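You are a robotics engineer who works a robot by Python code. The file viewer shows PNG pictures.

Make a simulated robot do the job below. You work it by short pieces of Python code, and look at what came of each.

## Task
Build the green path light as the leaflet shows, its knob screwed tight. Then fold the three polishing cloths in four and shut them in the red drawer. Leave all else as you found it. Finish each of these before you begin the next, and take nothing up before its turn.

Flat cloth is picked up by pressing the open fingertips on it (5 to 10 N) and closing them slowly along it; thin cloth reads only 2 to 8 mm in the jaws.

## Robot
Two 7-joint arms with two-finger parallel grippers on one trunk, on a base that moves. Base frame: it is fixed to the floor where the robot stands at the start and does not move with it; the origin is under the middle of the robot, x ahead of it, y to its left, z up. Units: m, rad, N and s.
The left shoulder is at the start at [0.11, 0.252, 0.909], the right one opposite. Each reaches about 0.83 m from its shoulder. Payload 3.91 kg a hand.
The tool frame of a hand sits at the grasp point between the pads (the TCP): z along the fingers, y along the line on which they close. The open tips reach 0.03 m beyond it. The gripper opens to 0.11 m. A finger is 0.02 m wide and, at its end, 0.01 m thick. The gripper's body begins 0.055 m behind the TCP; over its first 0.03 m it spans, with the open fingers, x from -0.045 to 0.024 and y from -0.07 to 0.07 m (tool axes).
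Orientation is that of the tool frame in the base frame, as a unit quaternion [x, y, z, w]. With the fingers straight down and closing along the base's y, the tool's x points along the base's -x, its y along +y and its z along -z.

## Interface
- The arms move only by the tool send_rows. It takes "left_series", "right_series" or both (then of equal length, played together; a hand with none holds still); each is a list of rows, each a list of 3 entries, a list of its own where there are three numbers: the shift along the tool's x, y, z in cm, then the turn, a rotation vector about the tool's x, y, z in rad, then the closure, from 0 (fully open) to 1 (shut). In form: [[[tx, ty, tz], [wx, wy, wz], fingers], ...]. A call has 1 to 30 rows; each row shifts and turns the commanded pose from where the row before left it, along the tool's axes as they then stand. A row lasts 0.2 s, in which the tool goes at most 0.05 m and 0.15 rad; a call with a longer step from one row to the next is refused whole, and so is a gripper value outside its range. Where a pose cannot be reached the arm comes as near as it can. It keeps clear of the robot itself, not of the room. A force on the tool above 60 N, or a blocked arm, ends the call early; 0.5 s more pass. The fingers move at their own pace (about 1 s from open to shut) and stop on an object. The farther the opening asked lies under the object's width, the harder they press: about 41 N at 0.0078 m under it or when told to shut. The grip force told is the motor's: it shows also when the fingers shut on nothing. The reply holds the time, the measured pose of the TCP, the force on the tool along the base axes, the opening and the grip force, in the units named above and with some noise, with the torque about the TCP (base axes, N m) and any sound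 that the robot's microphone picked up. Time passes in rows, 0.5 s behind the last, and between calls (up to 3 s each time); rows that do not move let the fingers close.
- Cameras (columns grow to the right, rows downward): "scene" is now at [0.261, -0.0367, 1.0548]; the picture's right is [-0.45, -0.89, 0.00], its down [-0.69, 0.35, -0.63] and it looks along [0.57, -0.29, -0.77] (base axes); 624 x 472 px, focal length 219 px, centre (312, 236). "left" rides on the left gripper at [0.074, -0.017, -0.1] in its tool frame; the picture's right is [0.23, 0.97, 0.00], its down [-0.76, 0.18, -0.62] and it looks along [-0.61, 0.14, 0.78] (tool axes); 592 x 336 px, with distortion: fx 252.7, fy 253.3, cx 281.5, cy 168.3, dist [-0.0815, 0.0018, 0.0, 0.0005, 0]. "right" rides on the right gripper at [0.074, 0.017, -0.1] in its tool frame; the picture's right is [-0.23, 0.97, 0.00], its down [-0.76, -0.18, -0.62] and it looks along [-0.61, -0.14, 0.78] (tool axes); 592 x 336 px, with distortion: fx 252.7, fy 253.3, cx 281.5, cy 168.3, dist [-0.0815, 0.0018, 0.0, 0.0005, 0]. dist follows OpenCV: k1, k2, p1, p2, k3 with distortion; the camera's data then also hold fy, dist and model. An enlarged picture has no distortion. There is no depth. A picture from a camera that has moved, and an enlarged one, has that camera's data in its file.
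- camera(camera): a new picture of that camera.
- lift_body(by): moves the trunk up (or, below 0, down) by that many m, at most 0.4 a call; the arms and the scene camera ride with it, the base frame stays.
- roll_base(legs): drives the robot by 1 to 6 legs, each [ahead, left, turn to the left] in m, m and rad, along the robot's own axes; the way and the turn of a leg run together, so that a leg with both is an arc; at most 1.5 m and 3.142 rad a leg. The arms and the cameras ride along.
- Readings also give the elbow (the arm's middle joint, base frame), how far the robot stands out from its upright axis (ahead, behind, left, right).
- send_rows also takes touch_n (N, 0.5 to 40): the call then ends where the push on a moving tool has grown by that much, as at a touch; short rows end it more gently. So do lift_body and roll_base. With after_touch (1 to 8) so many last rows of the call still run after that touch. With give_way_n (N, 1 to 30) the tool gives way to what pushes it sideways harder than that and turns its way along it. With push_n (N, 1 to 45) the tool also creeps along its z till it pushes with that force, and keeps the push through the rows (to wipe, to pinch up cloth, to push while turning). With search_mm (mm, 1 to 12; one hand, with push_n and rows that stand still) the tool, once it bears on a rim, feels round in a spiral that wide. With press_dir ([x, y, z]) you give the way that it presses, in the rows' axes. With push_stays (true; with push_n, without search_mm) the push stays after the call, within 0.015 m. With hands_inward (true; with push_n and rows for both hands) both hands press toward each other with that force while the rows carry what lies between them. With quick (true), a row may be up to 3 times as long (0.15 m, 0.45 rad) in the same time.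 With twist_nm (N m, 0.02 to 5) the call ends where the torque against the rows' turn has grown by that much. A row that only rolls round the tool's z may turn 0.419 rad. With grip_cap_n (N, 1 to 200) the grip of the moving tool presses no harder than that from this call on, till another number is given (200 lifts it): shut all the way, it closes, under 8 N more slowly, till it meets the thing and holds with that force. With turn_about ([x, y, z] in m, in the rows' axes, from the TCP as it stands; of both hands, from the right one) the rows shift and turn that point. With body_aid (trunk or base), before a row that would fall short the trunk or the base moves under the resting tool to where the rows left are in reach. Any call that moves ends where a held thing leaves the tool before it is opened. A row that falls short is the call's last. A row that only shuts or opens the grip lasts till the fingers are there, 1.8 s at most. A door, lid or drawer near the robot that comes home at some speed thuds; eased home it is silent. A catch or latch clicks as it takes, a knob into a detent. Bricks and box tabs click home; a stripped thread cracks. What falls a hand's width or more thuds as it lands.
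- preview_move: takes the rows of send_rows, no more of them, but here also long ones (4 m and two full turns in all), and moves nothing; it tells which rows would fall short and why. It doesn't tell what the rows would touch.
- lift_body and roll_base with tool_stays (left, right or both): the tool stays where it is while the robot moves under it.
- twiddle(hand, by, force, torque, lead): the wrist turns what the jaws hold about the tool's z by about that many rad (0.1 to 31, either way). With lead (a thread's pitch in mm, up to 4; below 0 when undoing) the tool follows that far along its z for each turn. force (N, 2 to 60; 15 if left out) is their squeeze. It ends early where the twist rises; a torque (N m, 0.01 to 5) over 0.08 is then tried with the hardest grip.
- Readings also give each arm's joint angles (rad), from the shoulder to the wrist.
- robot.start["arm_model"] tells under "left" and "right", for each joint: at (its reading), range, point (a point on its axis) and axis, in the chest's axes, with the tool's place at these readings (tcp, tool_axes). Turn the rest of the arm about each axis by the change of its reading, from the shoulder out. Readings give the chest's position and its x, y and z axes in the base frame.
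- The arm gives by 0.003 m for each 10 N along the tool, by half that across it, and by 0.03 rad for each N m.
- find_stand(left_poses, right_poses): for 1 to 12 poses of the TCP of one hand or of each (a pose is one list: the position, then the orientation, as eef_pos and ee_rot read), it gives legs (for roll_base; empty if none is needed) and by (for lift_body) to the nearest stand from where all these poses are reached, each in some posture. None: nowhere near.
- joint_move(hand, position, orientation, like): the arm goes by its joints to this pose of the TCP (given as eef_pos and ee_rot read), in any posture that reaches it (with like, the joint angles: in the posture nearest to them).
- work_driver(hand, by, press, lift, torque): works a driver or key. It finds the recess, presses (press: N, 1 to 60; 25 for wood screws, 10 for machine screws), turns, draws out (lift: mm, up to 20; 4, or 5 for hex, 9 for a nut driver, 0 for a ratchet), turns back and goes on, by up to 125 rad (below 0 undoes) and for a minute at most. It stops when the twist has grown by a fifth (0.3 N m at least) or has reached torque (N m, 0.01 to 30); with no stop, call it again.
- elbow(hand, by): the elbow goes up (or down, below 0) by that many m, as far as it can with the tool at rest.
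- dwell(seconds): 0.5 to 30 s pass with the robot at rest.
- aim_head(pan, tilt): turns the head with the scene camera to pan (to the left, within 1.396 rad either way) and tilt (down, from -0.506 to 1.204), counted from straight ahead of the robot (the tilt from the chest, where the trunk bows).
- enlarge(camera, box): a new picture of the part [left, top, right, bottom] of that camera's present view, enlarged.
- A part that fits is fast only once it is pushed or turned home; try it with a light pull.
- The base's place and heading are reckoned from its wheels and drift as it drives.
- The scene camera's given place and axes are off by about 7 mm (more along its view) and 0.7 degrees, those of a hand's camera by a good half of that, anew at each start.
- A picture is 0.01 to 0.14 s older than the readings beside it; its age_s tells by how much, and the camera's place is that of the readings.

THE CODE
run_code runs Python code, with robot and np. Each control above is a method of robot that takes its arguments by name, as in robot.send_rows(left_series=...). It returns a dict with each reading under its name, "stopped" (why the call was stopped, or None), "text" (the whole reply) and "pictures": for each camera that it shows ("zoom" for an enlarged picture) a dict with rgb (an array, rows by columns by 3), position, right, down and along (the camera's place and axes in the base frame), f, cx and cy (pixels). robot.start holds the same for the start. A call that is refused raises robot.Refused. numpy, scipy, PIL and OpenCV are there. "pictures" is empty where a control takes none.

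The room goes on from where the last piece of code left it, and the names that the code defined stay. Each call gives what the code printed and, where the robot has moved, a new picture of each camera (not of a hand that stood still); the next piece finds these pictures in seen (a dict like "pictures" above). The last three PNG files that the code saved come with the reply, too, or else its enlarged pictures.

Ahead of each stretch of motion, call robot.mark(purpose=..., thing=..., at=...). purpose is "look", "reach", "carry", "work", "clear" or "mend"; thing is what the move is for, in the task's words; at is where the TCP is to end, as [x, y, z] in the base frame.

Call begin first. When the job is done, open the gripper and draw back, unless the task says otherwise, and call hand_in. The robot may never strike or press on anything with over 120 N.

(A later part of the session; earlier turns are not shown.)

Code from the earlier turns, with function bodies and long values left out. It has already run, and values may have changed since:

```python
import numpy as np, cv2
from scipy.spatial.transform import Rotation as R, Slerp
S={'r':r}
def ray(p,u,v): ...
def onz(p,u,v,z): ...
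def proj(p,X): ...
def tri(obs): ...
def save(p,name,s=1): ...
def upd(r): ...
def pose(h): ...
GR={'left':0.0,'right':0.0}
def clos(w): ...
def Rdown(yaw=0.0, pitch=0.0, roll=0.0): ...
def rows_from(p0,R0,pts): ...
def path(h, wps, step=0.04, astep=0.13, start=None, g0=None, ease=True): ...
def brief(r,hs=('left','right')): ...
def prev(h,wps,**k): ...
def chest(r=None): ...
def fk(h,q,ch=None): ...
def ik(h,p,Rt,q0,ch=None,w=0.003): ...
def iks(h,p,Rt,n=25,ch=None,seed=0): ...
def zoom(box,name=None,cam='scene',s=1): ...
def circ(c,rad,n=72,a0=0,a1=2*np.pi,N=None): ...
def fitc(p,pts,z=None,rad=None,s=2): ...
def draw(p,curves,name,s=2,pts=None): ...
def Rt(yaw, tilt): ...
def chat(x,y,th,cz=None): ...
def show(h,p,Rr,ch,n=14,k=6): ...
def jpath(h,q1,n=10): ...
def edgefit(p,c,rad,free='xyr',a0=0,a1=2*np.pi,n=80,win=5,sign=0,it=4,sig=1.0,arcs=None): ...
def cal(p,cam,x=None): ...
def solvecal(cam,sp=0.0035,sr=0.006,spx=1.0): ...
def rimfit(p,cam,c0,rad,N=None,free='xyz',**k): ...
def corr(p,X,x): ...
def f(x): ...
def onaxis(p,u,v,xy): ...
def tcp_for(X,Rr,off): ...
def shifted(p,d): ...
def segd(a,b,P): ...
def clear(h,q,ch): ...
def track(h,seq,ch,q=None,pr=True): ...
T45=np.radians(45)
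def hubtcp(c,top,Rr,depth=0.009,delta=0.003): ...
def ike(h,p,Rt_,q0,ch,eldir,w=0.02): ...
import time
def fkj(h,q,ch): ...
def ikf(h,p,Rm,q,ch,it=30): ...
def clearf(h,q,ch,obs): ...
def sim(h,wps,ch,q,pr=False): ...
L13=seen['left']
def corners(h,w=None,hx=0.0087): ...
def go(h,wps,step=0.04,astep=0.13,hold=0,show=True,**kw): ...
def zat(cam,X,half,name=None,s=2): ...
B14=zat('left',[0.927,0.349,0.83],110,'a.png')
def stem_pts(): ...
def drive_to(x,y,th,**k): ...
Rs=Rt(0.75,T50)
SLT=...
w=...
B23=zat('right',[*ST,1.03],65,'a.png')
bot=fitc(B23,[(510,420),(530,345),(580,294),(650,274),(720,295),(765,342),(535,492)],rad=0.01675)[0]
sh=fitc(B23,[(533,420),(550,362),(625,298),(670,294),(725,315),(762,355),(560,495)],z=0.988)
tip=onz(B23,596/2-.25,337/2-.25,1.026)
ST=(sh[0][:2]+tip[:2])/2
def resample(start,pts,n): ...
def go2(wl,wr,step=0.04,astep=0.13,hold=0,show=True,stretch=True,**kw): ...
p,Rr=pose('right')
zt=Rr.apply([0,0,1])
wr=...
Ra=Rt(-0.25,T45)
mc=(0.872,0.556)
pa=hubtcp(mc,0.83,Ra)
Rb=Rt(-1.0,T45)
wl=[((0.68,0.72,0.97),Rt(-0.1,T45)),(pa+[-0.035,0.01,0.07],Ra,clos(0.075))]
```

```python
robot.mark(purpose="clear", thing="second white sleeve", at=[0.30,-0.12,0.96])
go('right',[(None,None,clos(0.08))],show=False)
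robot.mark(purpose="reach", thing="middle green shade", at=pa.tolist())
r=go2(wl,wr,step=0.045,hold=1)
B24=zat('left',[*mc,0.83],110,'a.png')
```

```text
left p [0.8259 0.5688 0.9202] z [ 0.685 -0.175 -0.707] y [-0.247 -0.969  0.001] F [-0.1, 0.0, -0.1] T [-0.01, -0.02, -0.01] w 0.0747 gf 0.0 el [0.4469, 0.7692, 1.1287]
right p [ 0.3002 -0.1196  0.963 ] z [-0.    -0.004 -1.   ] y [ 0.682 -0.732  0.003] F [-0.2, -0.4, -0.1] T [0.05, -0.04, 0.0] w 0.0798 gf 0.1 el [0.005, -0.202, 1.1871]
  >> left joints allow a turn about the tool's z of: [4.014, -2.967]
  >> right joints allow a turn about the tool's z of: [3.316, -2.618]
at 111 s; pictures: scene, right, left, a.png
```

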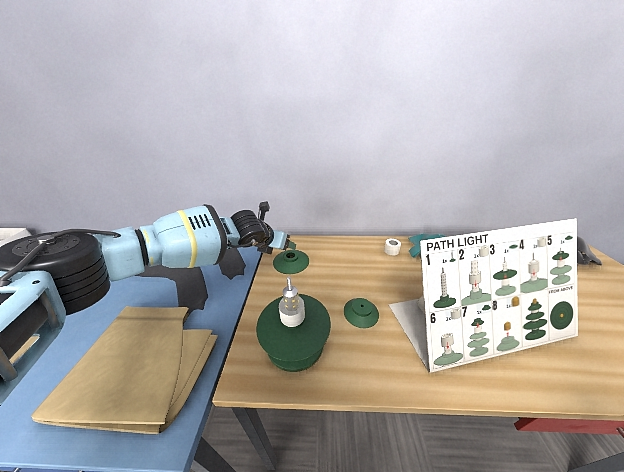

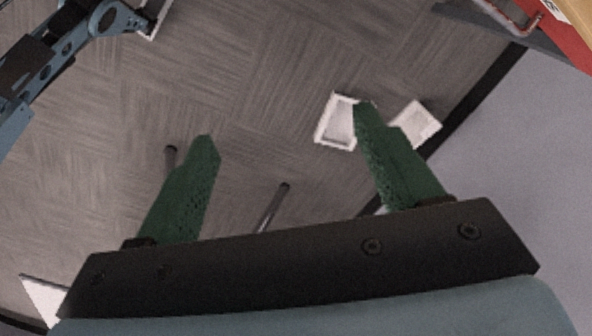

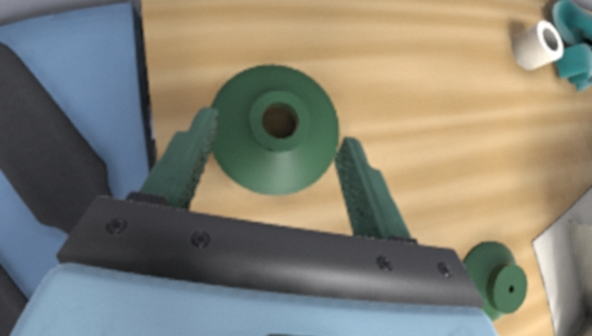

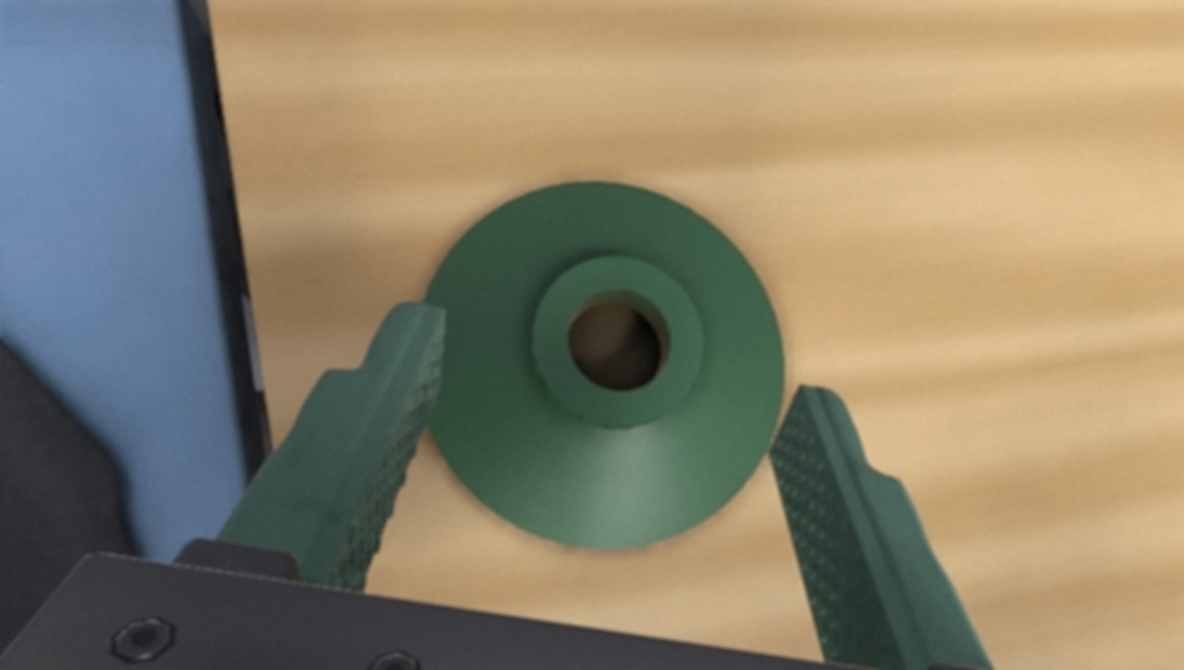

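```python
c,rr,_=fitc(B24,[(532,340),(557,280),(617,255),(678,281),(703,342),(678,403),(618,428),(557,402)],0.829); a=edgefit(B24,c,0.0275,free='xyz',win=2); print(c,rr,a,edgefit(B24,[*c[:2],0.801],0.067,win=6))
mc=a[0][:2]; pa=hubtcp(mc,0.829,Ra)
r=go('left',[(pa+[0,0,0.016],Ra,clos(0.068),0.03)],show=False)
r=go('left',[(pa+[0,0,-0.009],Ra,None,0.0025)],touch_n=2.5)
print(corners('left'))
if r['stopped']:
    p,Rr=pose('left')
    r=go('left',[(p+[0,0,0.0028],None,None),(None,None,1.0)],grip_cap_n=28,hold=1)
    robot.mark(purpose="carry", thing="middle green shade", at=hubtcp(ST,0.957,Rb).tolist())
    p,Rr=pose('left'); r=go('left',[(p+[-0.005,0,0.03],None,None,0.012)],hold=1)
    B25=zat('left',[*mc,0.86],110,'a.png')
```

```text
[0.8764 0.5494 0.829 ] 0.028001569331605376 (array([0.8762, 0.5497, 0.8303]), 0.0275, 0.23891672372539643) (array([0.8772, 0.5493, 0.801 ]), np.float64(0.0672564057880994), 0.23887189592142083)
STOPPED: stopped in row 10 (left hand): the force on the tool changed by as much as was asked; the commanded pose now lies on the row's line, as far along as the tool got
left p [0.8658 0.5526 0.8436] z [ 0.689 -0.174 -0.704] y [-0.246 -0.969 -0.002] F [-0.1, -0.2, 0.7] T [-0.03, 0.0, -0.02] w 0.0669 gf 0.2 el [0.464, 0.6951, 1.077]
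  >> left joints allow a turn about the tool's z of: [3.491, -3.142]
  >> stopped in row 10 (left hand): the force on the tool changed by as much as was asked; the commanded pose now lies on the row's line, as far along as the tool got
[[0.9006 0.5783 0.8287]
 [0.8888 0.5813 0.8164]
 [0.8841 0.5134 0.8286]
 [0.8723 0.5165 0.8162]]
left p [0.8659 0.5536 0.8462] z [ 0.688 -0.175 -0.704] y [-0.248 -0.969 -0.003] F [-0.2, -0.1, 0.2] T [0.03, 0.0, -0.04] w 0.0546 gf 27.6 el [0.4639, 0.6972, 1.0791]
  >> left joints allow a turn about the tool's z of: [3.491, -3.142]
left p [0.8607 0.5537 0.876 ] z [ 0.687 -0.174 -0.705] y [-0.247 -0.969 -0.002] F [-0.1, 0.1, -1.7] T [-0.01, -0.01, -0.03] w 0.0543 gf 26.7 el [0.463, 0.7151, 1.0969]
  >> left joints allow a turn about the tool's z of: [3.665, -2.618]
at 117 s; pictures: scene, left, a.png
```

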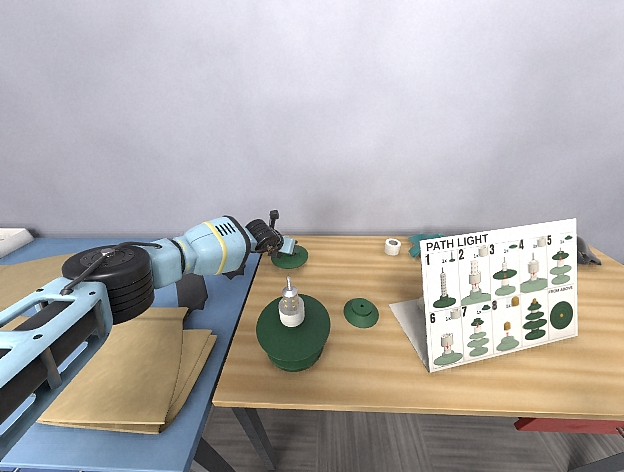

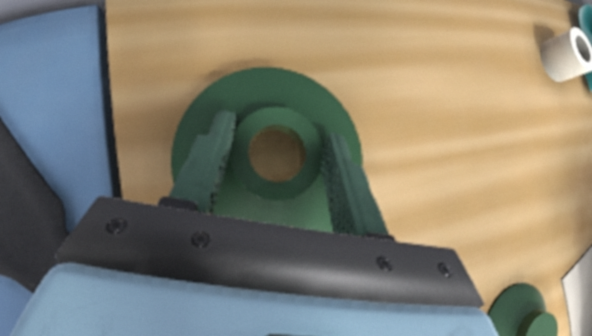

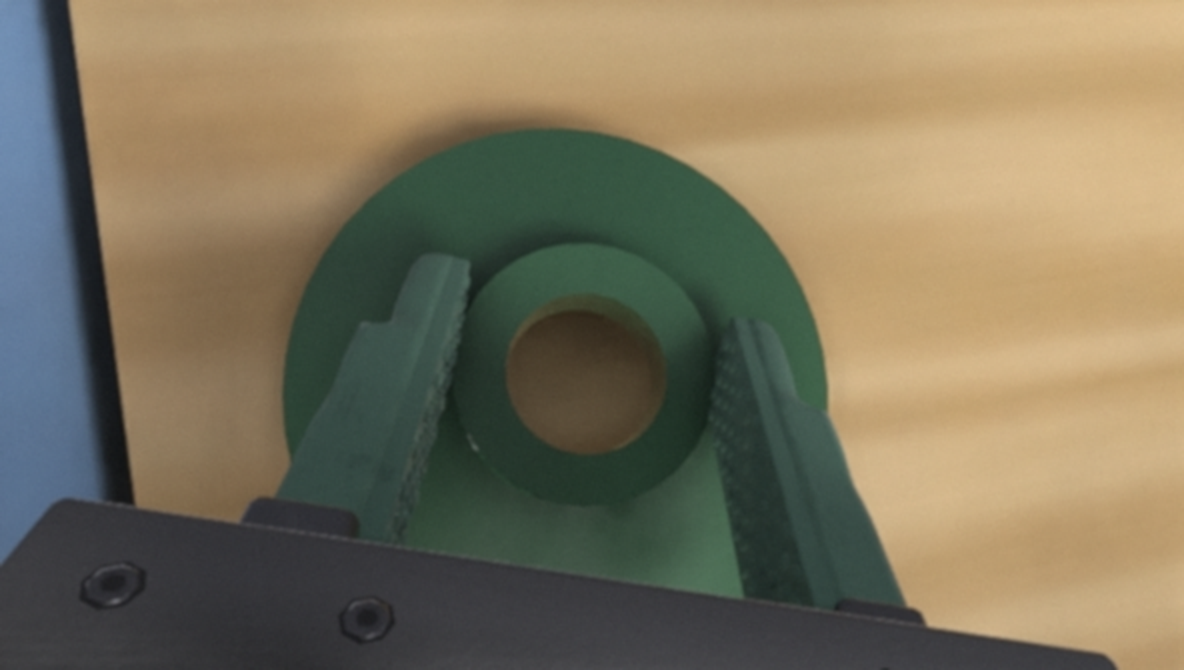

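```python
p,Rr=pose('left'); c=fitc(B25,[(505,372),(530,315),(585,293),(642,316),(667,375),(643,432),(587,454),(530,430)],rad=0.01675)[0]; HT=Rr.inv().apply(c-p); print(HT)
ST=np.array([0.573,0.475])
w=[(tcp_for([0.83,0.555,0.98],Ra,HT),Ra),(tcp_for([0.72,0.53,1.07],Rt(-0.6,T45),HT),Rt(-0.6,T45)),(tcp_for([0.62,0.495,1.072],Rt(-0.9,T45),HT),Rt(-0.9,T45)),(tcp_for([*ST,1.065],Rb,HT),Rb,None,0.02)]
r=go('left',w,step=0.035,hold=2)
B26=zat('left',[*ST,1.05],55,'a.png')
```

```text
[-0.0051 -0.0002  0.0202]
left p [0.5667 0.4831 1.0828] z [ 0.379 -0.595 -0.709] y [-0.842 -0.54   0.003] F [-0.1, -0.3, -1.4] T [0.05, 0.01, 0.0] w 0.054 gf 25.0 el [0.3641, 0.874, 1.1921]
  >> left joints allow a turn about the tool's z of: [3.316, -2.618]
at 120 s; pictures: scene, left, a.png
```

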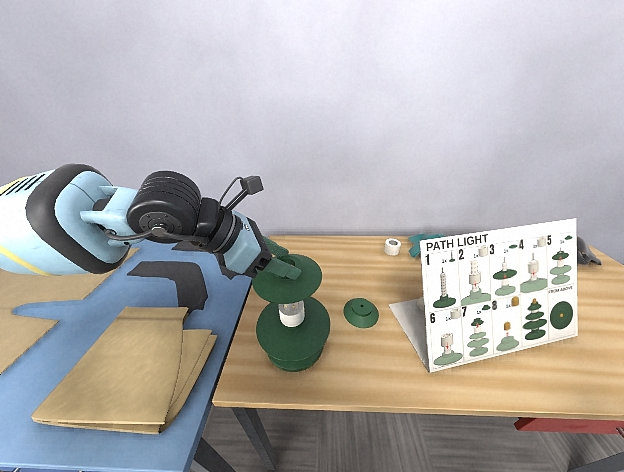

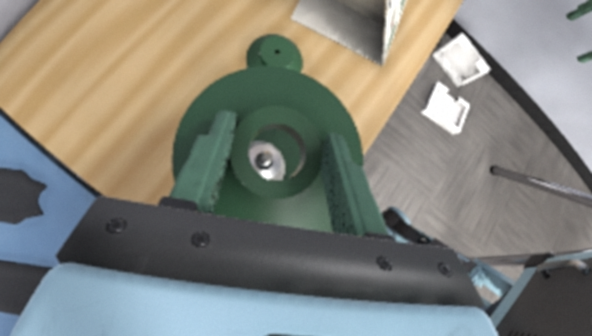

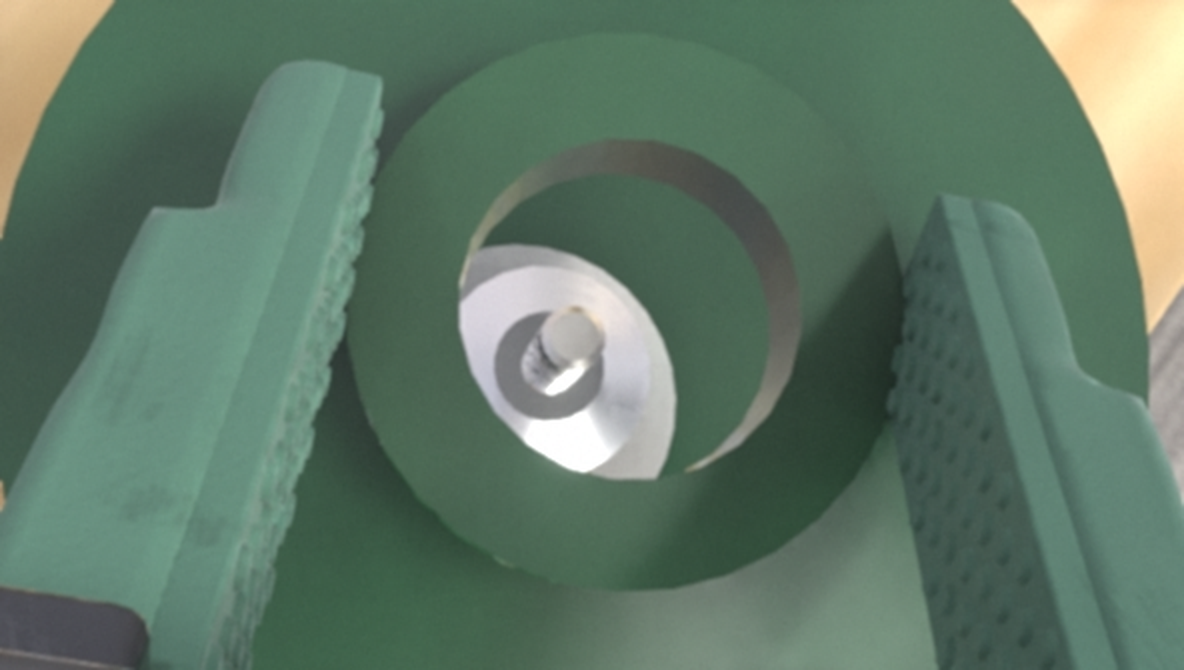

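```python
p,Rr=pose('left')
hl=fitc(B26,[(459,305),(510,183),(625,138),(745,182),(801,310),(755,428),(630,480),(520,437)],rad=0.01675)[0]; HT=Rr.inv().apply(hl-p)
tip=onz(B26,571/2-.25,336/2-.25,1.0255); foot=onz(B26,549/2-.25,365/2-.25,0.996); print(hl,HT,tip,foot)
ST=(tip[:2]+foot[:2])/2
r=go('left',[(tcp_for([*ST,1.05],Rb,HT),Rb,None,0.015),(tcp_for([*ST,1.012],Rb,HT),Rb,None,0.015)],show=False)
r=go('left',[(tcp_for([*ST,0.967],Rb,HT),Rb,None,0.005),(tcp_for([*ST,0.949],Rb,HT),Rb,None,0.002)],touch_n=3.5)
p,Rr=pose('left'); print('top',p+Rr.apply(HT))
A27=zat('scene',[*ST,0.94],50,'b.png')
```

```text
[0.5729 0.4731 1.0647] [-0.0044  0.0001  0.0211] [0.576  0.4723 1.0255] [0.5759 0.4721 0.996 ]
STOPPED: stopped in row 16 (left hand): the force on the tool changed by as much as was asked; the commanded pose now lies on the row's line, as far along as the tool got
left p [0.5699 0.4828 0.976 ] z [ 0.384 -0.596 -0.705] y [-0.84  -0.543  0.001] F [-0.4, 0.3, 0.1] T [0.0, -0.03, -0.01] w 0.054 gf 24.4 el [0.3668, 0.873, 1.148]
  >> left joints allow a turn about the tool's z of: [3.84, -2.793]
  >> stopped in row 16 (left hand): the force on the tool changed by as much as was asked; the commanded pose now lies on the row's line, as far along as the tool got
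top [0.5762 0.4728 0.958 ]
at 125 s; pictures: scene, left, b.png
```

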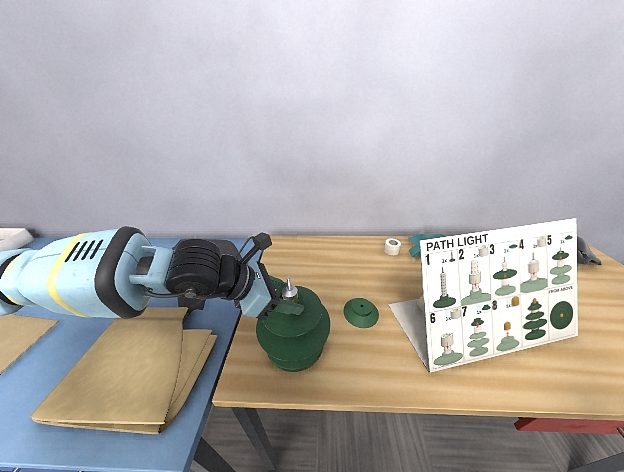

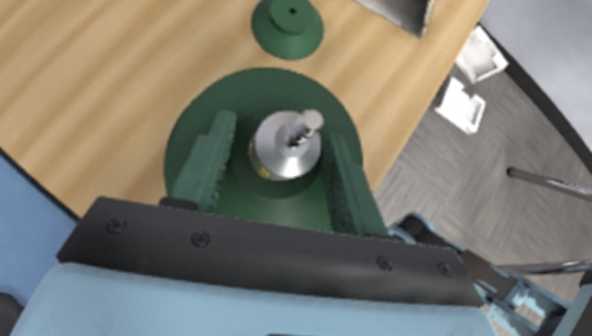

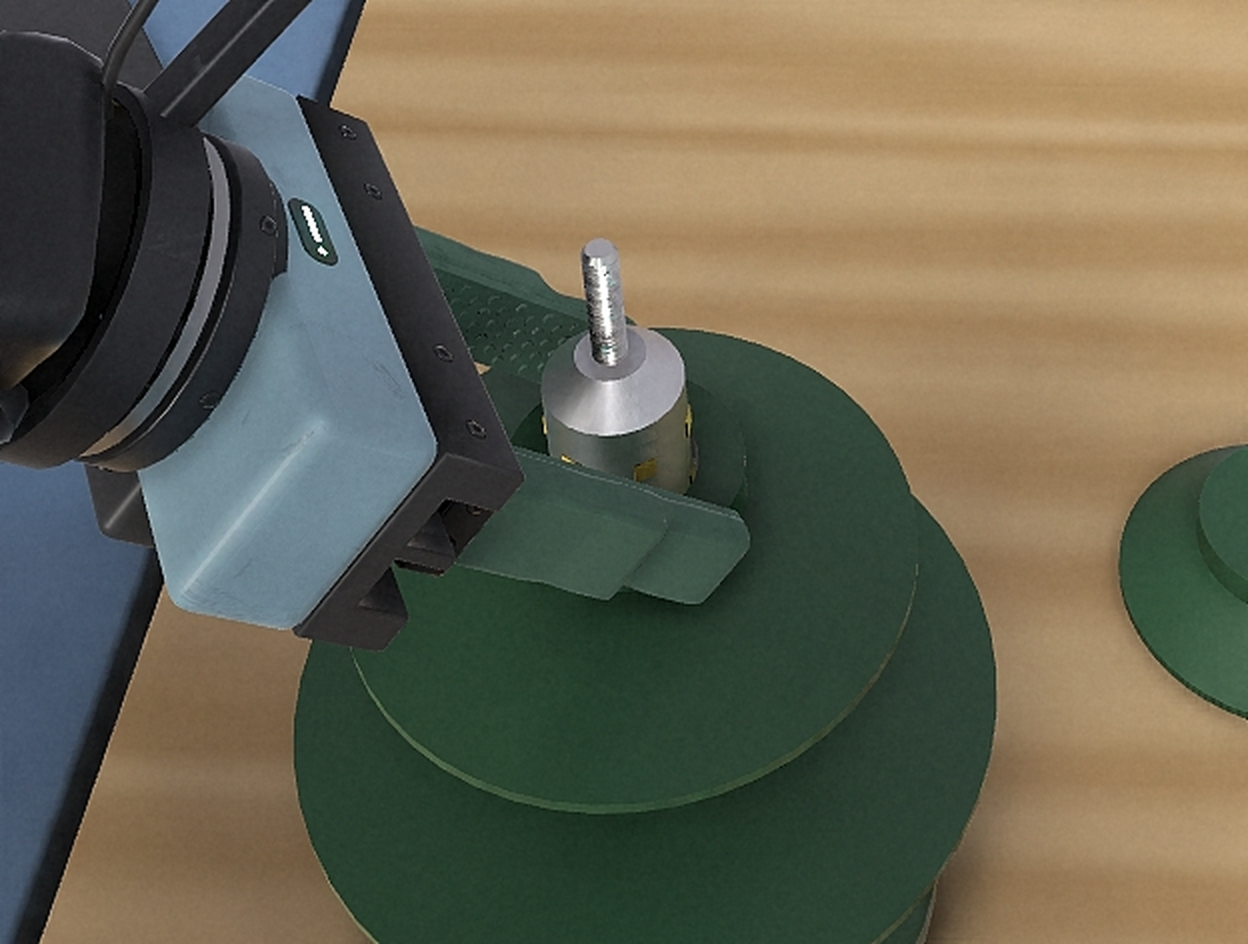

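```python
print('teal',[onz(B14,u/2,v/2,z).round(3) for u,v,z in [(1165,432,0.82),(1163,527,0.82)]],[onz(cal(L13,'left'),u,v,0.815).round(3) for u,v in [(408,66),(412,53),(425,25),(430,86)]])
ST=np.array([0.571,0.474]); s3=np.array([0.979,0.177,0.831]); capc=(0.677,0.305)
rg=np.random.default_rng(3); res=[]; t0=time.time()
while time.time()-t0<60:
    base=(rg.uniform(0.12,0.28),rg.uniform(-0.05,0.3),rg.uniform(-0.9,0.1)); cz=rg.choice([1.167,1.255]); ch=chat(*base,cz=cz)
    y1=rg.uniform(-0.9,0.0); tl=np.radians(rg.uniform(30,60)); y2=rg.uniform(-1.4,1.2); Ra_,Rb_=Rt(y1,tl),Rt(y2,tl); pa=s3-0.008*Ra_.apply([0,0,1])
    q,e,mg=ikf('left',pa,Ra_.as_matrix(),np.array([1.75,0.55,rg.uniform(-2.1,-1.4),1.0,-2.2,0.6,0.9]),ch)
    if e>1e-3 or mg<0.15 or min(clearf('left',q,ch,stem_pts()))<0.03: continue
    _,o=sim('left',[(pa+[-0.04,0.03,0.1],Ra_),((0.84,0.3,1.1),Ra_)],ch,q)
    if o[0]>1e-3: continue
    _,o2=sim('left',[((*ST,1.08),Rb_),((*ST,0.99),Rb_)],ch,_)
    res.append((min(o[1]/4,o[2],o[3]),np.round(base,2),cz,round(y1,2),round(np.degrees(tl)),round(y2,2),np.round(o,3),np.round(o2,3),q.round(2)))
res.sort(key=lambda x:-x[0]); print(len(res))
for x in res[:8]: print(x[1:])
print()
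r2=[x for x in res if x[7][0]<1e-3]; r2.sort(key=lambda x:-min(x[0],x[7][1]/3))
for x in r2[:8]: print(x[1:])
```

```text
teal [array([0.975, 0.132, 0.82 ]), array([0.939, 0.125, 0.82 ])] [array([0.948, 0.116, 0.815]), array([0.981, 0.113, 0.815]), array([1.062, 0.097, 0.815]), array([0.927, 0.058, 0.815])]
1601
(array([ 0.26,  0.12, -0.39]), np.float64(1.255), -0.89, 30, -0.39, array([0.   , 0.483, 0.126, 0.114]), array([0.075, 0.062, 0.082, 0.132]), array([ 1.61,  0.69, -1.9 ,  1.05, -1.37,  0.5 , -0.24]))
(array([ 0.14,  0.21, -0.89]), np.float64(1.255), -0.83, 33, 1.14, array([0.   , 0.558, 0.129, 0.11 ]), array([0.066, 0.   , 0.055, 0.111]), array([ 1.46,  1.08, -1.78,  0.9 , -1.09,  0.41, -0.38]))
(array([ 0.2 ,  0.09, -0.78]), np.float64(1.255), -0.81, 36, 0.31, array([0.   , 0.45 , 0.134, 0.107]), array([0.192, 0.   , 0.   , 0.105]), array([ 1.47,  1.28, -1.87,  1.23, -1.15,  0.24, -0.37]))
(array([ 0.2 ,  0.25, -0.69]), np.float64(1.255), -0.83, 37, -0.78, array([0.   , 0.436, 0.109, 0.107]), array([0.068, 0.   , 0.087, 0.13 ]), array([ 1.52,  0.81, -1.8 ,  0.98, -1.56,  0.36,  0.08]))
(array([ 0.28,  0.2 , -0.32]), np.float64(1.255), -0.73, 32, 0.58, array([0.   , 0.427, 0.108, 0.107]), array([0.125, 0.02 , 0.058, 0.101]), array([ 1.61,  0.44, -1.89,  0.99, -1.77,  0.51,  0.34]))
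(array([ 0.16,  0.19, -0.73]), np.float64(1.255), -0.76, 34, 0.43, array([0.   , 0.482, 0.124, 0.107]), array([0.107, 0.105, 0.044, 0.117]), array([ 1.53,  0.9 , -1.85,  0.86, -1.23,  0.41, -0.21]))
(array([ 0.27,  0.3 , -0.41]), np.float64(1.255), -0.77, 34, -1.35, array([0.   , 0.444, 0.115, 0.107]), array([0.081, 0.022, 0.093, 0.133]), array([ 1.61,  0.31, -1.94,  0.85, -1.73,  0.47,  0.39]))
(array([ 0.21,  0.11, -0.61]), np.float64(1.255), -0.81, 36, 0.54, array([0.   , 0.454, 0.132, 0.107]), array([0.108, 0.   , 0.048, 0.117]), array([ 1.54,  1.02, -1.88,  1.15, -1.37,  0.3 , -0.17]))

(array([ 0.27, -0.02, -0.14]), np.float64(1.255), -0.62, 45, -1.37, array([0.   , 0.587, 0.086, 0.072]), array([0.   , 0.437, 0.09 , 0.121]), array([ 1.47,  0.66, -1.7 ,  1.  , -1.43,  0.28, -0.28]))
(array([ 0.28, -0.02, -0.05]), np.float64(1.255), -0.67, 43, -1.26, array([0.   , 0.605, 0.082, 0.07 ]), array([0.   , 0.476, 0.089, 0.124]), array([ 1.47,  0.49, -1.67,  0.85, -1.25,  0.39, -0.56]))
(array([ 0.25,  0.  , -0.27]), np.float64(1.255), -0.48, 37, -1.33, array([0.   , 0.493, 0.132, 0.072]), array([0.   , 0.207, 0.086, 0.117]), array([ 1.65,  0.71, -2.04,  1.08, -1.74,  0.31,  0.42]))
(array([ 0.28,  0.02, -0.06]), np.float64(1.255), -0.47, 42, -0.86, array([0.   , 0.533, 0.1  , 0.067]), array([0.   , 0.247, 0.089, 0.11 ]), array([ 1.62,  0.43, -2.  ,  0.98, -1.93,  0.27,  0.56]))
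(array([ 0.28,  0.01, -0.04]), np.float64(1.167), -0.62, 31, -0.68, array([0.   , 0.499, 0.073, 0.085]), array([0.   , 0.194, 0.084, 0.122]), array([ 1.89,  0.51, -1.91,  1.14, -1.53,  0.63,  0.07]))
(array([ 0.25,  0.01, -0.2 ]), np.float64(1.255), -0.44, 42, -1.32, array([0.   , 0.536, 0.08 , 0.06 ]), array([0.   , 0.384, 0.088, 0.113]), array([ 1.5 ,  0.64, -1.74,  1.03, -2.01,  0.36,  0.48]))
(array([0.28, 0.02, 0.02]), np.float64(1.255), -0.55, 37, -1.22, array([0.   , 0.566, 0.1  , 0.059]), array([0.   , 0.425, 0.086, 0.12 ]), array([ 1.54,  0.25, -1.79,  0.68, -1.43,  0.47, -0.2 ]))
(array([ 0.28,  0.03, -0.11]), np.float64(1.255), -0.23, 33, -0.96, array([0.   , 0.516, 0.097, 0.059]), array([0.   , 0.203, 0.085, 0.109]), array([ 1.56,  0.43, -1.79,  0.99, -2.1 ,  0.63,  0.8 ]))
at 125 s; pictures: none, as the robot has not moved
```

```python
Rf=cal(robot.camera(camera='right')['pictures']['right'],'right'); print('stool legs',onz(Rf,171,149,0),onz(Rf,285,186,0),'papers',onz(Rf,335,122,0),onz(Rf,420,122,0))
baseC=(0.26,0.0,-0.17); chC=chat(*baseC,cz=1.255)
p,Rr=pose('left'); zt=Rr.apply([0,0,1]); T38=np.radians(38)
wclear=[(p-0.085*zt,None,None,0.028),((0.50,0.72,1.06),Rt(-0.65,T38))]
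q,o=sim('left',wclear,chest(),S['r']['left_joint angles']); print(o,q.round(2))
pp,Rm,_,_=fkj('left',q,chest()); b0=np.array([0.0561,0.3776,0]); Rz=R.from_euler('z',baseC[2]+0.125)
pC=np.array([baseC[0],baseC[1],0.088])+Rz.apply(pp-b0); RC=Rz*R.from_matrix(Rm); q,e,mg=ikf('left',pC,RC.as_matrix(),q,chC); print(pC,e,mg)
Ra=Rt(-0.75,T38); Rb=Rt(-1.3,T38); pa=s3+[0,0,0.003]-0.008*Ra.apply([0,0,1]); Rc=Rt(-0.5,T38); pc=hubtcp(capc,0.832,Rc)
sim('left',[((0.85,0.29,1.04),Ra),(pa+[-0.03,0.03,0.07],Ra),(pa,Ra),(pa+[-0.02,0.03,0.08],Ra),((0.82,0.33,1.06),Ra),((*ST,1.09),Rb),((*ST,0.99),Rb),((0.56,0.52,1.08),Rb),((0.63,0.35,1.06),Rc),(pc,Rc),((0.64,0.35,1.06),Rc),((*ST,1.07),Rb)],chC,q,pr=True)
```

```text
stool legs [-0.5458  0.0453  0.    ] [-0.4744 -0.5919  0.    ] papers [-0.0052 -0.5885  0.    ] [ 0.2058 -0.9435  0.    ]
(np.float64(2.519803166651007e-05), np.float64(0.164376229659017), np.float64(0.10996481821928074), np.float64(0.32811726088115795)) [ 2.2   1.78 -1.56  2.31 -1.47  1.09  0.02]
[0.7188 0.3221 1.148 ] 1.7114548496043326e-05 0.25984420744706505
[0.752 0.314 1.121] e 0.000 mg 0.35 stem 0.159 leaf 0.126 [ 2.1   1.62 -1.69  2.16 -1.54  0.98  0.01] el [0.41 0.57 1.25]
[0.784 0.306 1.094] e 0.000 mg 0.45 stem 0.145 leaf 0.104 [ 2.05  1.52 -1.74  2.06 -1.56  0.89 -0.02] el [0.44 0.56 1.25]
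[0.817 0.298 1.067] e 0.000 mg 0.58 stem 0.134 leaf 0.093 [ 2.01  1.42 -1.78  1.94 -1.56  0.8  -0.06] el [0.48 0.55 1.25]
[0.85 0.29 1.04] e 0.000 mg 0.71 stem 0.126 leaf 0.096 [ 1.95  1.31 -1.81  1.8  -1.52  0.72 -0.13] el [0.51 0.53 1.25]
[0.874 0.27  1.008] e 0.000 mg 0.73 stem 0.118 leaf 0.097 [ 1.9   1.2  -1.84  1.7  -1.53  0.64 -0.12] el [0.54 0.51 1.24]
[0.898 0.25  0.975] e 0.000 mg 0.72 stem 0.111 leaf 0.111 [ 1.83  1.08 -1.85  1.58 -1.52  0.57 -0.13] el [0.57 0.49 1.23]
[0.922 0.23  0.943] e 0.000 mg 0.72 stem 0.105 leaf 0.116 [ 1.77  0.96 -1.85  1.43 -1.48  0.52 -0.18] el [0.59 0.46 1.21]
[0.945 0.21  0.91 ] e 0.000 mg 0.74 stem 0.099 leaf 0.102 [ 1.69  0.84 -1.82  1.26 -1.41  0.49 -0.27] el [0.61 0.43 1.19]
[0.96  0.195 0.875] e 0.000 mg 0.79 stem 0.091 leaf 0.085 [ 1.6   0.73 -1.78  1.09 -1.33  0.47 -0.39] el [0.63 0.4  1.16]
[0.975 0.18  0.84 ] e 0.000 mg 0.83 stem 0.093 leaf 0.059 [ 1.5   0.6  -1.69  0.87 -1.23  0.48 -0.56] el [0.63 0.36 1.13]
[0.965 0.195 0.88 ] e 0.000 mg 0.79 stem 0.095 leaf 0.086 [ 1.61  0.72 -1.77  1.07 -1.31  0.48 -0.41] el [0.63 0.39 1.16]
[0.955 0.21  0.92 ] e 0.000 mg 0.75 stem 0.105 leaf 0.108 [ 1.7   0.82 -1.82  1.22 -1.36  0.51 -0.31] el [0.62 0.42 1.19]
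[0.928 0.234 0.948] e 0.000 mg 0.71 stem 0.110 leaf 0.123 [ 1.78  0.96 -1.86  1.4  -1.43  0.53 -0.22] el [0.6  0.46 1.21]
[0.901 0.258 0.976] e 0.000 mg 0.69 stem 0.113 leaf 0.117 [ 1.85  1.08 -1.88  1.56 -1.47  0.57 -0.18] el [0.57 0.49 1.23]
[0.874 0.282 1.004] e 0.000 mg 0.69 stem 0.117 leaf 0.103 [ 1.92  1.21 -1.88  1.68 -1.48  0.63 -0.18] el [0.53 0.51 1.24]
[0.847 0.306 1.032] e 0.000 mg 0.70 stem 0.122 leaf 0.102 [ 1.98  1.34 -1.86  1.79 -1.48  0.7  -0.2 ] el [0.5  0.54 1.25]
[0.82 0.33 1.06] e 0.000 mg 0.64 stem 0.130 leaf 0.116 [ 2.04  1.46 -1.83  1.87 -1.45  0.79 -0.23] el [0.46 0.55 1.25]
[0.778 0.354 1.065] e 0.000 mg 0.57 stem 0.126 leaf 0.134 [ 2.05  1.6  -1.82  1.94 -1.35  0.86 -0.43] el [0.42 0.57 1.24]
[0.737 0.378 1.07 ] e 0.000 mg 0.52 stem 0.125 leaf 0.163 [ 2.06  1.73 -1.8   1.99 -1.25  0.95 -0.63] el [0.38 0.57 1.24]
[0.696 0.402 1.075] e 0.000 mg 0.50 stem 0.128 leaf 0.200 [ 2.08  1.86 -1.78  2.02 -1.17  1.06 -0.81] el [0.33 0.58 1.23]
[0.654 0.426 1.08 ] e 0.000 mg 0.49 stem 0.136 leaf 0.240 [ 2.09  1.97 -1.75  2.03 -1.1   1.2  -0.99] el [0.3  0.57 1.22]
[0.612 0.45  1.085] e 0.000 mg 0.49 stem 0.149 leaf 0.282 [ 2.1   2.08 -1.72  2.02 -1.05  1.34 -1.15] el [0.26 0.56 1.22]
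[0.571 0.474 1.09 ] e 0.000 mg 0.39 stem 0.168 leaf 0.317 [ 2.1   2.17 -1.68  2.   -1.01  1.48 -1.3 ] el [0.23 0.56 1.21]
[0.571 0.474 1.04 ] e 0.000 mg 0.39 stem 0.125 leaf 0.307 [ 2.1   2.18 -1.84  1.98 -1.06  1.37 -1.39] el [0.23 0.55 1.21]
[0.571 0.474 0.99 ] e 0.000 mg 0.41 stem 0.087 leaf 0.304 [ 2.12  2.16 -2.    1.94 -1.1   1.26 -1.47] el [0.24 0.56 1.2 ]
[0.567 0.489 1.02 ] e 0.000 mg 0.39 stem 0.119 leaf 0.321 [ 2.11  2.18 -1.89  1.92 -1.07  1.36 -1.46] el [0.23 0.55 1.21]
[0.564 0.505 1.05 ] e 0.000 mg 0.38 stem 0.152 leaf 0.324 [ 2.1   2.18 -1.79  1.89 -1.04  1.46 -1.45] el [0.23 0.55 1.21]
[0.56 0.52 1.08] e 0.000 mg 0.38 stem 0.185 leaf 0.324 [ 2.09  2.18 -1.69  1.85 -1.01  1.55 -1.44] el [0.23 0.55 1.21]
[0.572 0.492 1.077] e 0.000 mg 0.35 stem 0.164 leaf 0.324 [ 2.09  2.21 -1.71  1.98 -1.04  1.41 -1.26] el [0.22 0.55 1.21]
[0.583 0.463 1.073] e 0.000 mg 0.34 stem 0.146 leaf 0.296 [ 2.07  2.23 -1.72  2.1  -1.1   1.26 -1.07] el [0.22 0.55 1.21]
[0.595 0.435 1.07 ] e 0.000 mg 0.29 stem 0.131 leaf 0.259 [ 2.05  2.23 -1.73  2.22 -1.19  1.11 -0.84] el [0.21 0.55 1.22]
[0.607 0.407 1.067] e 0.000 mg 0.18 stem 0.121 leaf 0.222 [ 2.01  2.21 -1.74  2.34 -1.34  0.97 -0.57] el [0.22 0.55 1.23]
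[0.618 0.378 1.063] e 0.000 mg 0.07 stem 0.119 leaf 0.185 [ 1.96  2.15 -1.74  2.44 -1.55  0.86 -0.22] el [0.24 0.56 1.23]
[0.63 0.35 1.06] e 0.019 mg 0.07 stem 0.115 leaf 0.152 [ 1.97  2.04 -1.77  2.44 -1.68  0.85  0.05] el [0.27 0.57 1.23]
[0.638 0.342 1.019] e 0.000 mg 0.02 stem 0.089 leaf 0.126 [ 1.93  1.99 -1.93  2.5  -2.04  0.74  0.31] el [0.29 0.57 1.23]
[0.646 0.333 0.977] e 0.000 mg 0.08 stem 0.058 leaf 0.107 [ 1.94  1.89 -2.11  2.44 -2.26  0.64  0.46] el [0.32 0.57 1.23]
[0.654 0.325 0.936] e 0.000 mg 0.15 stem 0.034 leaf 0.091 [ 1.98  1.77 -2.3   2.36 -2.51  0.56  0.67] el [0.36 0.57 1.23]
[0.662 0.317 0.894] e 0.000 mg 0.03 stem 0.015 leaf 0.078 [ 2.05  1.62 -2.52  2.27 -2.83  0.49  1.02] el [0.4  0.57 1.22]
[0.67  0.309 0.853] e 0.000 mg 0.01 stem 0.000 leaf 0.072 [ 0.09  1.41 -0.57  2.16 -2.85  0.51  0.94] el [0.41 0.56 1.18]
[0.664 0.317 0.894] e 0.002 mg 0.01 stem 0.015 leaf 0.078 [ 0.94  1.59 -1.41  2.26 -2.85  0.48  1.08] el [0.41 0.57 1.23]
[0.658 0.325 0.936] e 0.000 mg 0.14 stem 0.034 leaf 0.089 [ 0.96  1.71 -1.37  2.35 -2.72  0.47  0.99] el [0.39 0.57 1.27]
[0.652 0.333 0.977] e 0.000 mg 0.09 stem 0.057 leaf 0.103 [ 0.96  1.83 -1.28  2.42 -2.52  0.45  0.87] el [0.37 0.57 1.3 ]
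[0.646 0.342 1.019] e 0.000 mg 0.04 stem 0.088 leaf 0.121 [ 0.92  1.97 -1.15  2.48 -2.3   0.4   0.74] el [0.35 0.56 1.34]
[0.64 0.35 1.06] e 0.000 mg 0.01 stem 0.123 leaf 0.142 [ 0.82  2.14 -1.01  2.51 -2.03  0.3   0.59] el [0.33 0.54 1.4 ]
[0.629 0.371 1.062] e 0.000 mg 0.08 stem 0.116 leaf 0.173 [ 0.32  2.45 -0.9   2.44 -1.83 -0.27  0.34] el [0.4  0.47 1.49]
[0.617 0.391 1.063] e 0.000 mg 0.14 stem 0.115 leaf 0.203 [ 0.38  2.43 -0.99  2.36 -2.38 -0.36  0.72] el [0.39 0.47 1.48]
[0.605 0.412 1.065] e 0.000 mg 0.11 stem 0.119 leaf 0.234 [ 0.32  2.46 -1.04  2.27 -2.49 -0.55  0.69] el [0.4  0.47 1.49]
[0.594 0.433 1.067] e 0.000 mg 0.11 stem 0.127 leaf 0.264 [ 0.28  2.46 -1.08  2.18 -2.6  -0.7   0.65] el [0.41 0.46 1.49]
[0.582 0.453 1.068] e 0.000 mg 0.12 stem 0.138 leaf 0.291 [ 0.25  2.45 -1.11  2.08 -2.7  -0.83  0.61] el [0.41 0.47 1.48]
[0.571 0.474 1.07 ] e 0.000 mg 0.06 stem 0.150 leaf 0.313 [ 0.23  2.42 -1.13  1.99 -2.8  -0.95  0.55] el [0.42 0.47 1.48]
at 125 s; pictures: none, as the robot has not moved
```

```python
KN=np.array([0.951,-0.139,0.835]); nD=np.array([np.cos(0.112),np.sin(0.112)]); eD=np.array([0.4154,0.6136])@nD
def deskgap(base):
    P=np.array([[0.15,0.2],[0.15,-0.2],[-0.15,0.2],[-0.15,-0.2]]); c,s=np.cos(base[2]),np.sin(base[2])
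    return eD-((P@np.array([[c,s],[-s,c]])+base[:2])@nD).max()
rg=np.random.default_rng(4); res={'left':[],'right':[]}; t0=time.time()
while time.time()-t0<70:
    h=rg.choice(['left','right']); sg=1 if h=='left' else -1
    base=np.array([rg.uniform(0.1,0.3),rg.uniform(-0.2,0.2) if h=='left' else rg.uniform(-0.45,0.0),-sg*rg.uniform(0.2,1.4)]); cz=rg.choice([1.167,1.255]); ch=chat(*base,cz=cz)
    gap=deskgap(base)
    if gap<0.03: continue
    y1=rg.uniform(-np.pi,np.pi); Ra_=Rt(y1,0)
    q,e,mg=ikf(h,KN,Ra_.as_matrix(),np.array([1.75,0.7,rg.uniform(-2.3,-1.4),1.0,rg.uniform(-2,-1),1.2,rg.uniform(-1.5,1.5)]),ch,it=40)
    if e>1e-3 or mg<0.1: continue
    cl=clearf(h,q,ch,stem_pts()); res[h].append((min(gap/1.5,cl[0],cl[1],mg/3,(q[3]-0.35)/3),base.round(2),cz,round(y1,2),round(gap,3),np.round(cl,3),q.round(2)))
for h in res:
    res[h].sort(key=lambda x:-x[0]); print(h,len(res[h]))
    for x in res[h][:8]: print(x[1:])
```

```text
left 2506
(array([ 0.2 , -0.09, -1.38]), np.float64(1.255), -0.09, np.float64(0.081), array([0.492, 0.055]), array([ 1.32,  1.69, -1.92,  1.3 , -1.14,  0.72,  0.69]))
(array([ 0.2 , -0.06, -1.39]), np.float64(1.255), 3.04, np.float64(0.079), array([0.464, 0.056]), array([ 1.69,  1.66, -2.19,  1.27, -1.24,  0.8 , -2.38]))
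(array([ 0.21, -0.12, -1.36]), np.float64(1.255), -0.65, np.float64(0.075), array([0.482, 0.053]), array([ 1.71,  1.76, -2.22,  1.35, -1.28,  0.77,  0.15]))
(array([ 0.22, -0.19, -1.4 ]), np.float64(1.255), -1.3, np.float64(0.075), array([0.538, 0.054]), array([ 1.48,  1.9 , -2.19,  1.4 , -1.09,  0.62, -0.69]))
(array([ 0.19, -0.  , -1.32]), np.float64(1.255), -3.01, np.float64(0.076), array([0.427, 0.05 ]), array([ 1.74,  1.4 , -2.23,  1.09, -1.15,  0.85, -2.15]))
(array([ 0.19, -0.04, -1.29]), np.float64(1.255), -1.31, np.float64(0.075), array([0.444, 0.05 ]), array([ 1.8 ,  1.44, -2.29,  1.15, -1.18,  0.84, -0.46]))
(array([ 0.2 ,  0.  , -1.37]), np.float64(1.255), 2.99, np.float64(0.074), array([0.425, 0.055]), array([ 1.38,  1.5 , -1.81,  1.16, -1.25,  0.87, -2.37]))
(array([ 0.19,  0.03, -1.35]), np.float64(1.255), -0.82, np.float64(0.077), array([0.409, 0.049]), array([ 1.64,  1.37, -2.1 ,  1.04, -1.15,  0.88,  0.06]))
right 3506
(array([ 0.21, -0.42,  1.37]), np.float64(1.167), 1.06, np.float64(0.078), array([0.644, 0.053]), array([ 1.79,  1.38, -1.75,  1.18, -1.45,  1.2 ,  0.08]))
(array([ 0.22, -0.42,  1.39]), np.float64(1.167), -0.53, np.float64(0.078), array([0.644, 0.053]), array([ 1.85,  1.41, -1.83,  1.2 , -1.44,  1.18,  1.68]))
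(array([ 0.21, -0.42,  1.34]), np.float64(1.167), 2.78, np.float64(0.077), array([0.644, 0.053]), array([ 1.76,  1.33, -1.7 ,  1.15, -1.47,  1.22, -1.64]))
(array([ 0.21, -0.35,  1.38]), np.float64(1.167), 0.17, np.float64(0.076), array([0.644, 0.05 ]), array([ 1.73,  1.57, -1.73,  1.34, -1.46,  1.15,  0.95]))
(array([ 0.21, -0.36,  1.39]), np.float64(1.167), -2.69, np.float64(0.079), array([0.644, 0.049]), array([ 2.07,  1.57, -2.08,  1.32, -1.46,  1.15, -2.47]))
(array([ 0.21, -0.35,  1.37]), np.float64(1.167), -0.45, np.float64(0.073), array([0.644, 0.05 ]), array([ 1.68,  1.57, -1.67,  1.35, -1.47,  1.16,  1.57]))
(array([ 0.21, -0.44,  1.36]), np.float64(1.167), 0.72, np.float64(0.086), array([0.644, 0.049]), array([ 1.82,  1.27, -1.79,  1.05, -1.42,  1.21,  0.39]))
(array([ 0.21, -0.42,  1.33]), np.float64(1.167), 3.1, np.float64(0.084), array([0.644, 0.049]), array([ 1.78,  1.28, -1.72,  1.08, -1.45,  1.22, -1.99]))
at 125 s; pictures: none, as the robot has not moved
```

```python
Lb=cal(zoom([360,150,592,336],'a.png','left',2),'left'); Rb_=cal(zoom([0,0,300,200],'b.png','right',2),'right')
Rfull=cal(robot.camera(camera='right')['pictures']['right'],'right')
bb=np.array([0.0561,0.3776,0]); Rz=R.from_euler('z',-0.125)
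box=lambda z:bb+Rz.apply(np.array([[0.15,0.2,z],[0.15,-0.2,z],[-0.15,-0.2,z],[-0.15,0.2,z],[0.15,0.2,z]]))
den=lambda P:np.concatenate([np.linspace(a,b,12) for a,b in zip(P[:-1],P[1:])])
draw(Lb,[den(box(z))[:36] for z in (0,0.4,0.78)],'a.png'); draw(Rb_,[den(box(z))[:36] for z in (0,0.4,0.78)],'b.png')
```

```text
at 125 s; pictures: a.png, b.png
```

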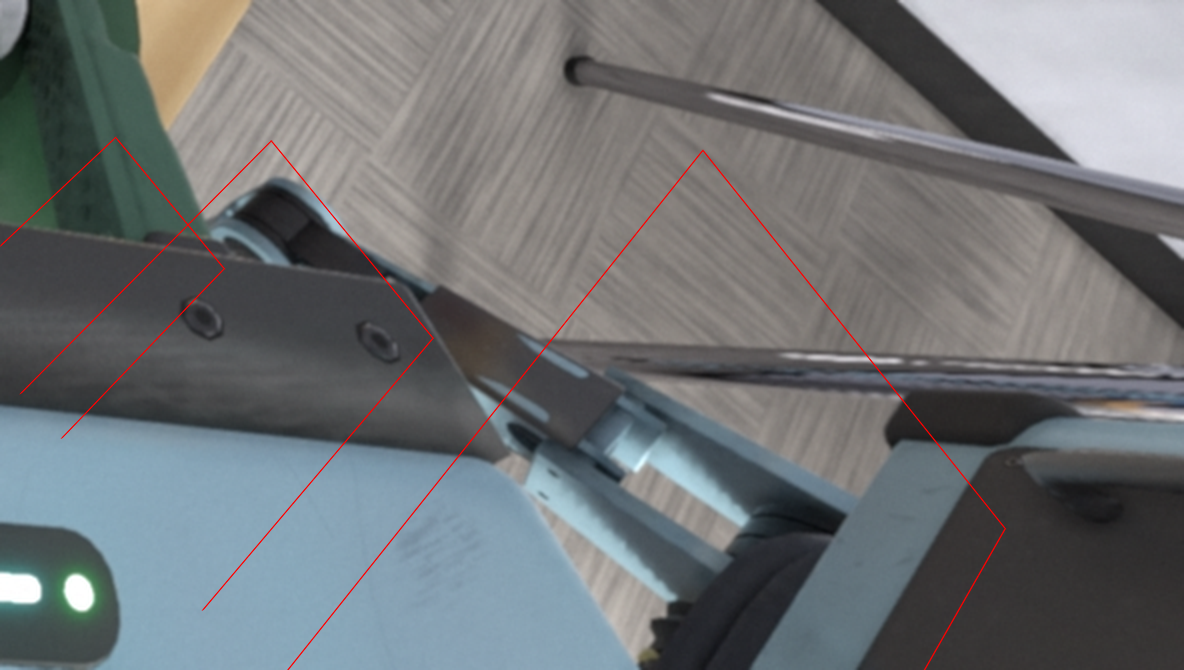

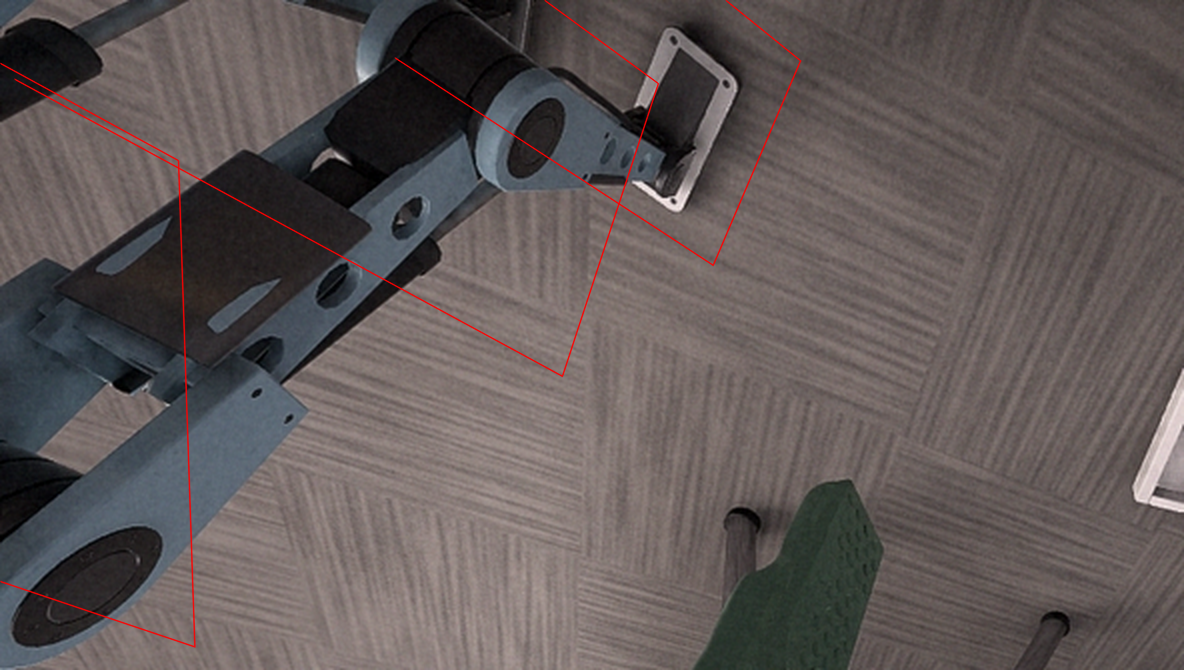

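```python
def deskgap(base):
    P=np.array([[0.08,0.2],[0.08,-0.2],[-0.28,0.2],[-0.28,-0.2]]); c,s=np.cos(base[2]),np.sin(base[2])
    return eD-((P@np.array([[c,s],[-s,c]])+base[:2])@nD).max()
rg=np.random.default_rng(5); res={'left':[],'right':[]}; t0=time.time()
while time.time()-t0<50:
    h=rg.choice(['left','right']); sg=1 if h=='left' else -1
    base=np.array([rg.uniform(0.15,0.38),rg.uniform(-0.3,0.2) if h=='left' else rg.uniform(-0.4,0.1),-sg*rg.uniform(0.0,1.0)]); cz=rg.choice([1.167,1.255]); ch=chat(*base,cz=cz)
    gap=deskgap(base)
    if gap<0.04: continue
    y1=rg.uniform(-1.5,1.5); Ra_=Rt(y1,0)
    q,e,mg=ikf(h,KN,Ra_.as_matrix(),np.array([1.75,0.7,rg.uniform(-2.3,-1.4),1.0,rg.uniform(-2,-1),1.2,rg.uniform(-1.5,1.5)]),ch,it=40)
    if e>1e-3 or mg<0.1: continue
    cl=clearf(h,q,ch,stem_pts()); res[h].append((min(gap/1.3,cl[0],cl[1],mg/3,(q[3]-0.35)/3),base.round(2),cz,round(y1,2),round(gap,3),np.round(cl,3),q.round(2)))
for h in res:
    res[h].sort(key=lambda x:-x[0]); print(h,len(res[h]))
    for x in res[h][:8]: print(x[1:])
```

```text
left 2085
(array([ 0.22, -0.12, -0.95]), np.float64(1.255), 1.37, np.float64(0.064), array([0.439, 0.052]), array([ 1.85,  1.12, -2.3 ,  1.17, -1.23,  0.85,  2.25]))
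(array([ 0.22, -0.12, -0.97]), np.float64(1.255), 1.39, np.float64(0.065), array([0.426, 0.048]), array([ 1.69,  1.18, -2.04,  1.17, -1.36,  0.93,  2.3 ]))
(array([ 0.23, -0.19, -0.93]), np.float64(1.255), -0.26, np.float64(0.061), array([0.44 , 0.047]), array([ 1.62,  1.31, -1.95,  1.29, -1.45,  0.93,  0.62]))
(array([ 0.23, -0.22, -0.99]), np.float64(1.255), -0.36, np.float64(0.061), array([0.458, 0.048]), array([ 1.7 ,  1.45, -2.09,  1.36, -1.42,  0.86,  0.48]))
(array([ 0.24, -0.23, -0.9 ]), np.float64(1.255), 0.28, np.float64(0.06), array([0.466, 0.049]), array([ 1.89,  1.3 , -2.32,  1.32, -1.34,  0.83,  1.1 ]))
(array([ 0.22, -0.1 , -0.97]), np.float64(1.255), 0.23, np.float64(0.058), array([0.428, 0.056]), array([ 1.87,  1.08, -2.34,  1.16, -1.2 ,  0.84,  1.14]))
(array([ 0.21, -0.14, -0.94]), np.float64(1.255), 1.08, np.float64(0.078), array([0.449, 0.044]), array([ 1.84,  1.11, -2.32,  1.12, -1.18,  0.85,  1.88]))
(array([ 0.24, -0.15, -0.69]), np.float64(1.255), -0.86, np.float64(0.058), array([0.426, 0.044]), array([ 1.82,  0.79, -2.28,  1.05, -1.18,  0.89, -0.02]))
right 3752
(array([ 0.24, -0.35,  0.95]), np.float64(1.167), 0.77, np.float64(0.076), array([0.644, 0.058]), array([ 1.73,  0.88, -1.54,  1.1 , -1.64,  1.34,  0.41]))
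(array([ 0.24, -0.37,  0.99]), np.float64(1.167), 1.2, np.float64(0.077), array([0.644, 0.057]), array([ 1.81,  0.89, -1.68,  1.07, -1.55,  1.28, -0.03]))
(array([ 0.25, -0.37,  0.96]), np.float64(1.167), -1.31, np.float64(0.073), array([0.644, 0.058]), array([ 1.8 ,  0.84, -1.66,  1.06, -1.57,  1.3 ,  2.5 ]))
(array([ 0.25, -0.3 ,  0.85]), np.float64(1.167), 0.19, np.float64(0.072), array([0.644, 0.055]), array([ 1.91,  0.86, -1.86,  1.19, -1.49,  1.22,  0.98]))
(array([ 0.24, -0.31,  0.95]), np.float64(1.167), -0.21, np.float64(0.071), array([0.644, 0.057]), array([ 1.96,  0.99, -1.95,  1.24, -1.45,  1.18,  1.39]))
(array([ 0.24, -0.31,  1.  ]), np.float64(1.167), -1.22, np.float64(0.071), array([0.644, 0.058]), array([ 1.97,  1.06, -1.95,  1.27, -1.46,  1.17,  2.41]))
(array([ 0.24, -0.3 ,  0.91]), np.float64(1.167), 0.36, np.float64(0.075), array([0.644, 0.055]), array([ 1.93,  0.95, -1.9 ,  1.21, -1.47,  1.2 ,  0.8 ]))
(array([ 0.25, -0.39,  0.99]), np.float64(1.167), -0.98, np.float64(0.075), array([0.644, 0.054]), array([ 1.97,  0.78, -2.01,  1.  , -1.33,  1.17,  2.14]))
at 125 s; pictures: none, as the robot has not moved
```

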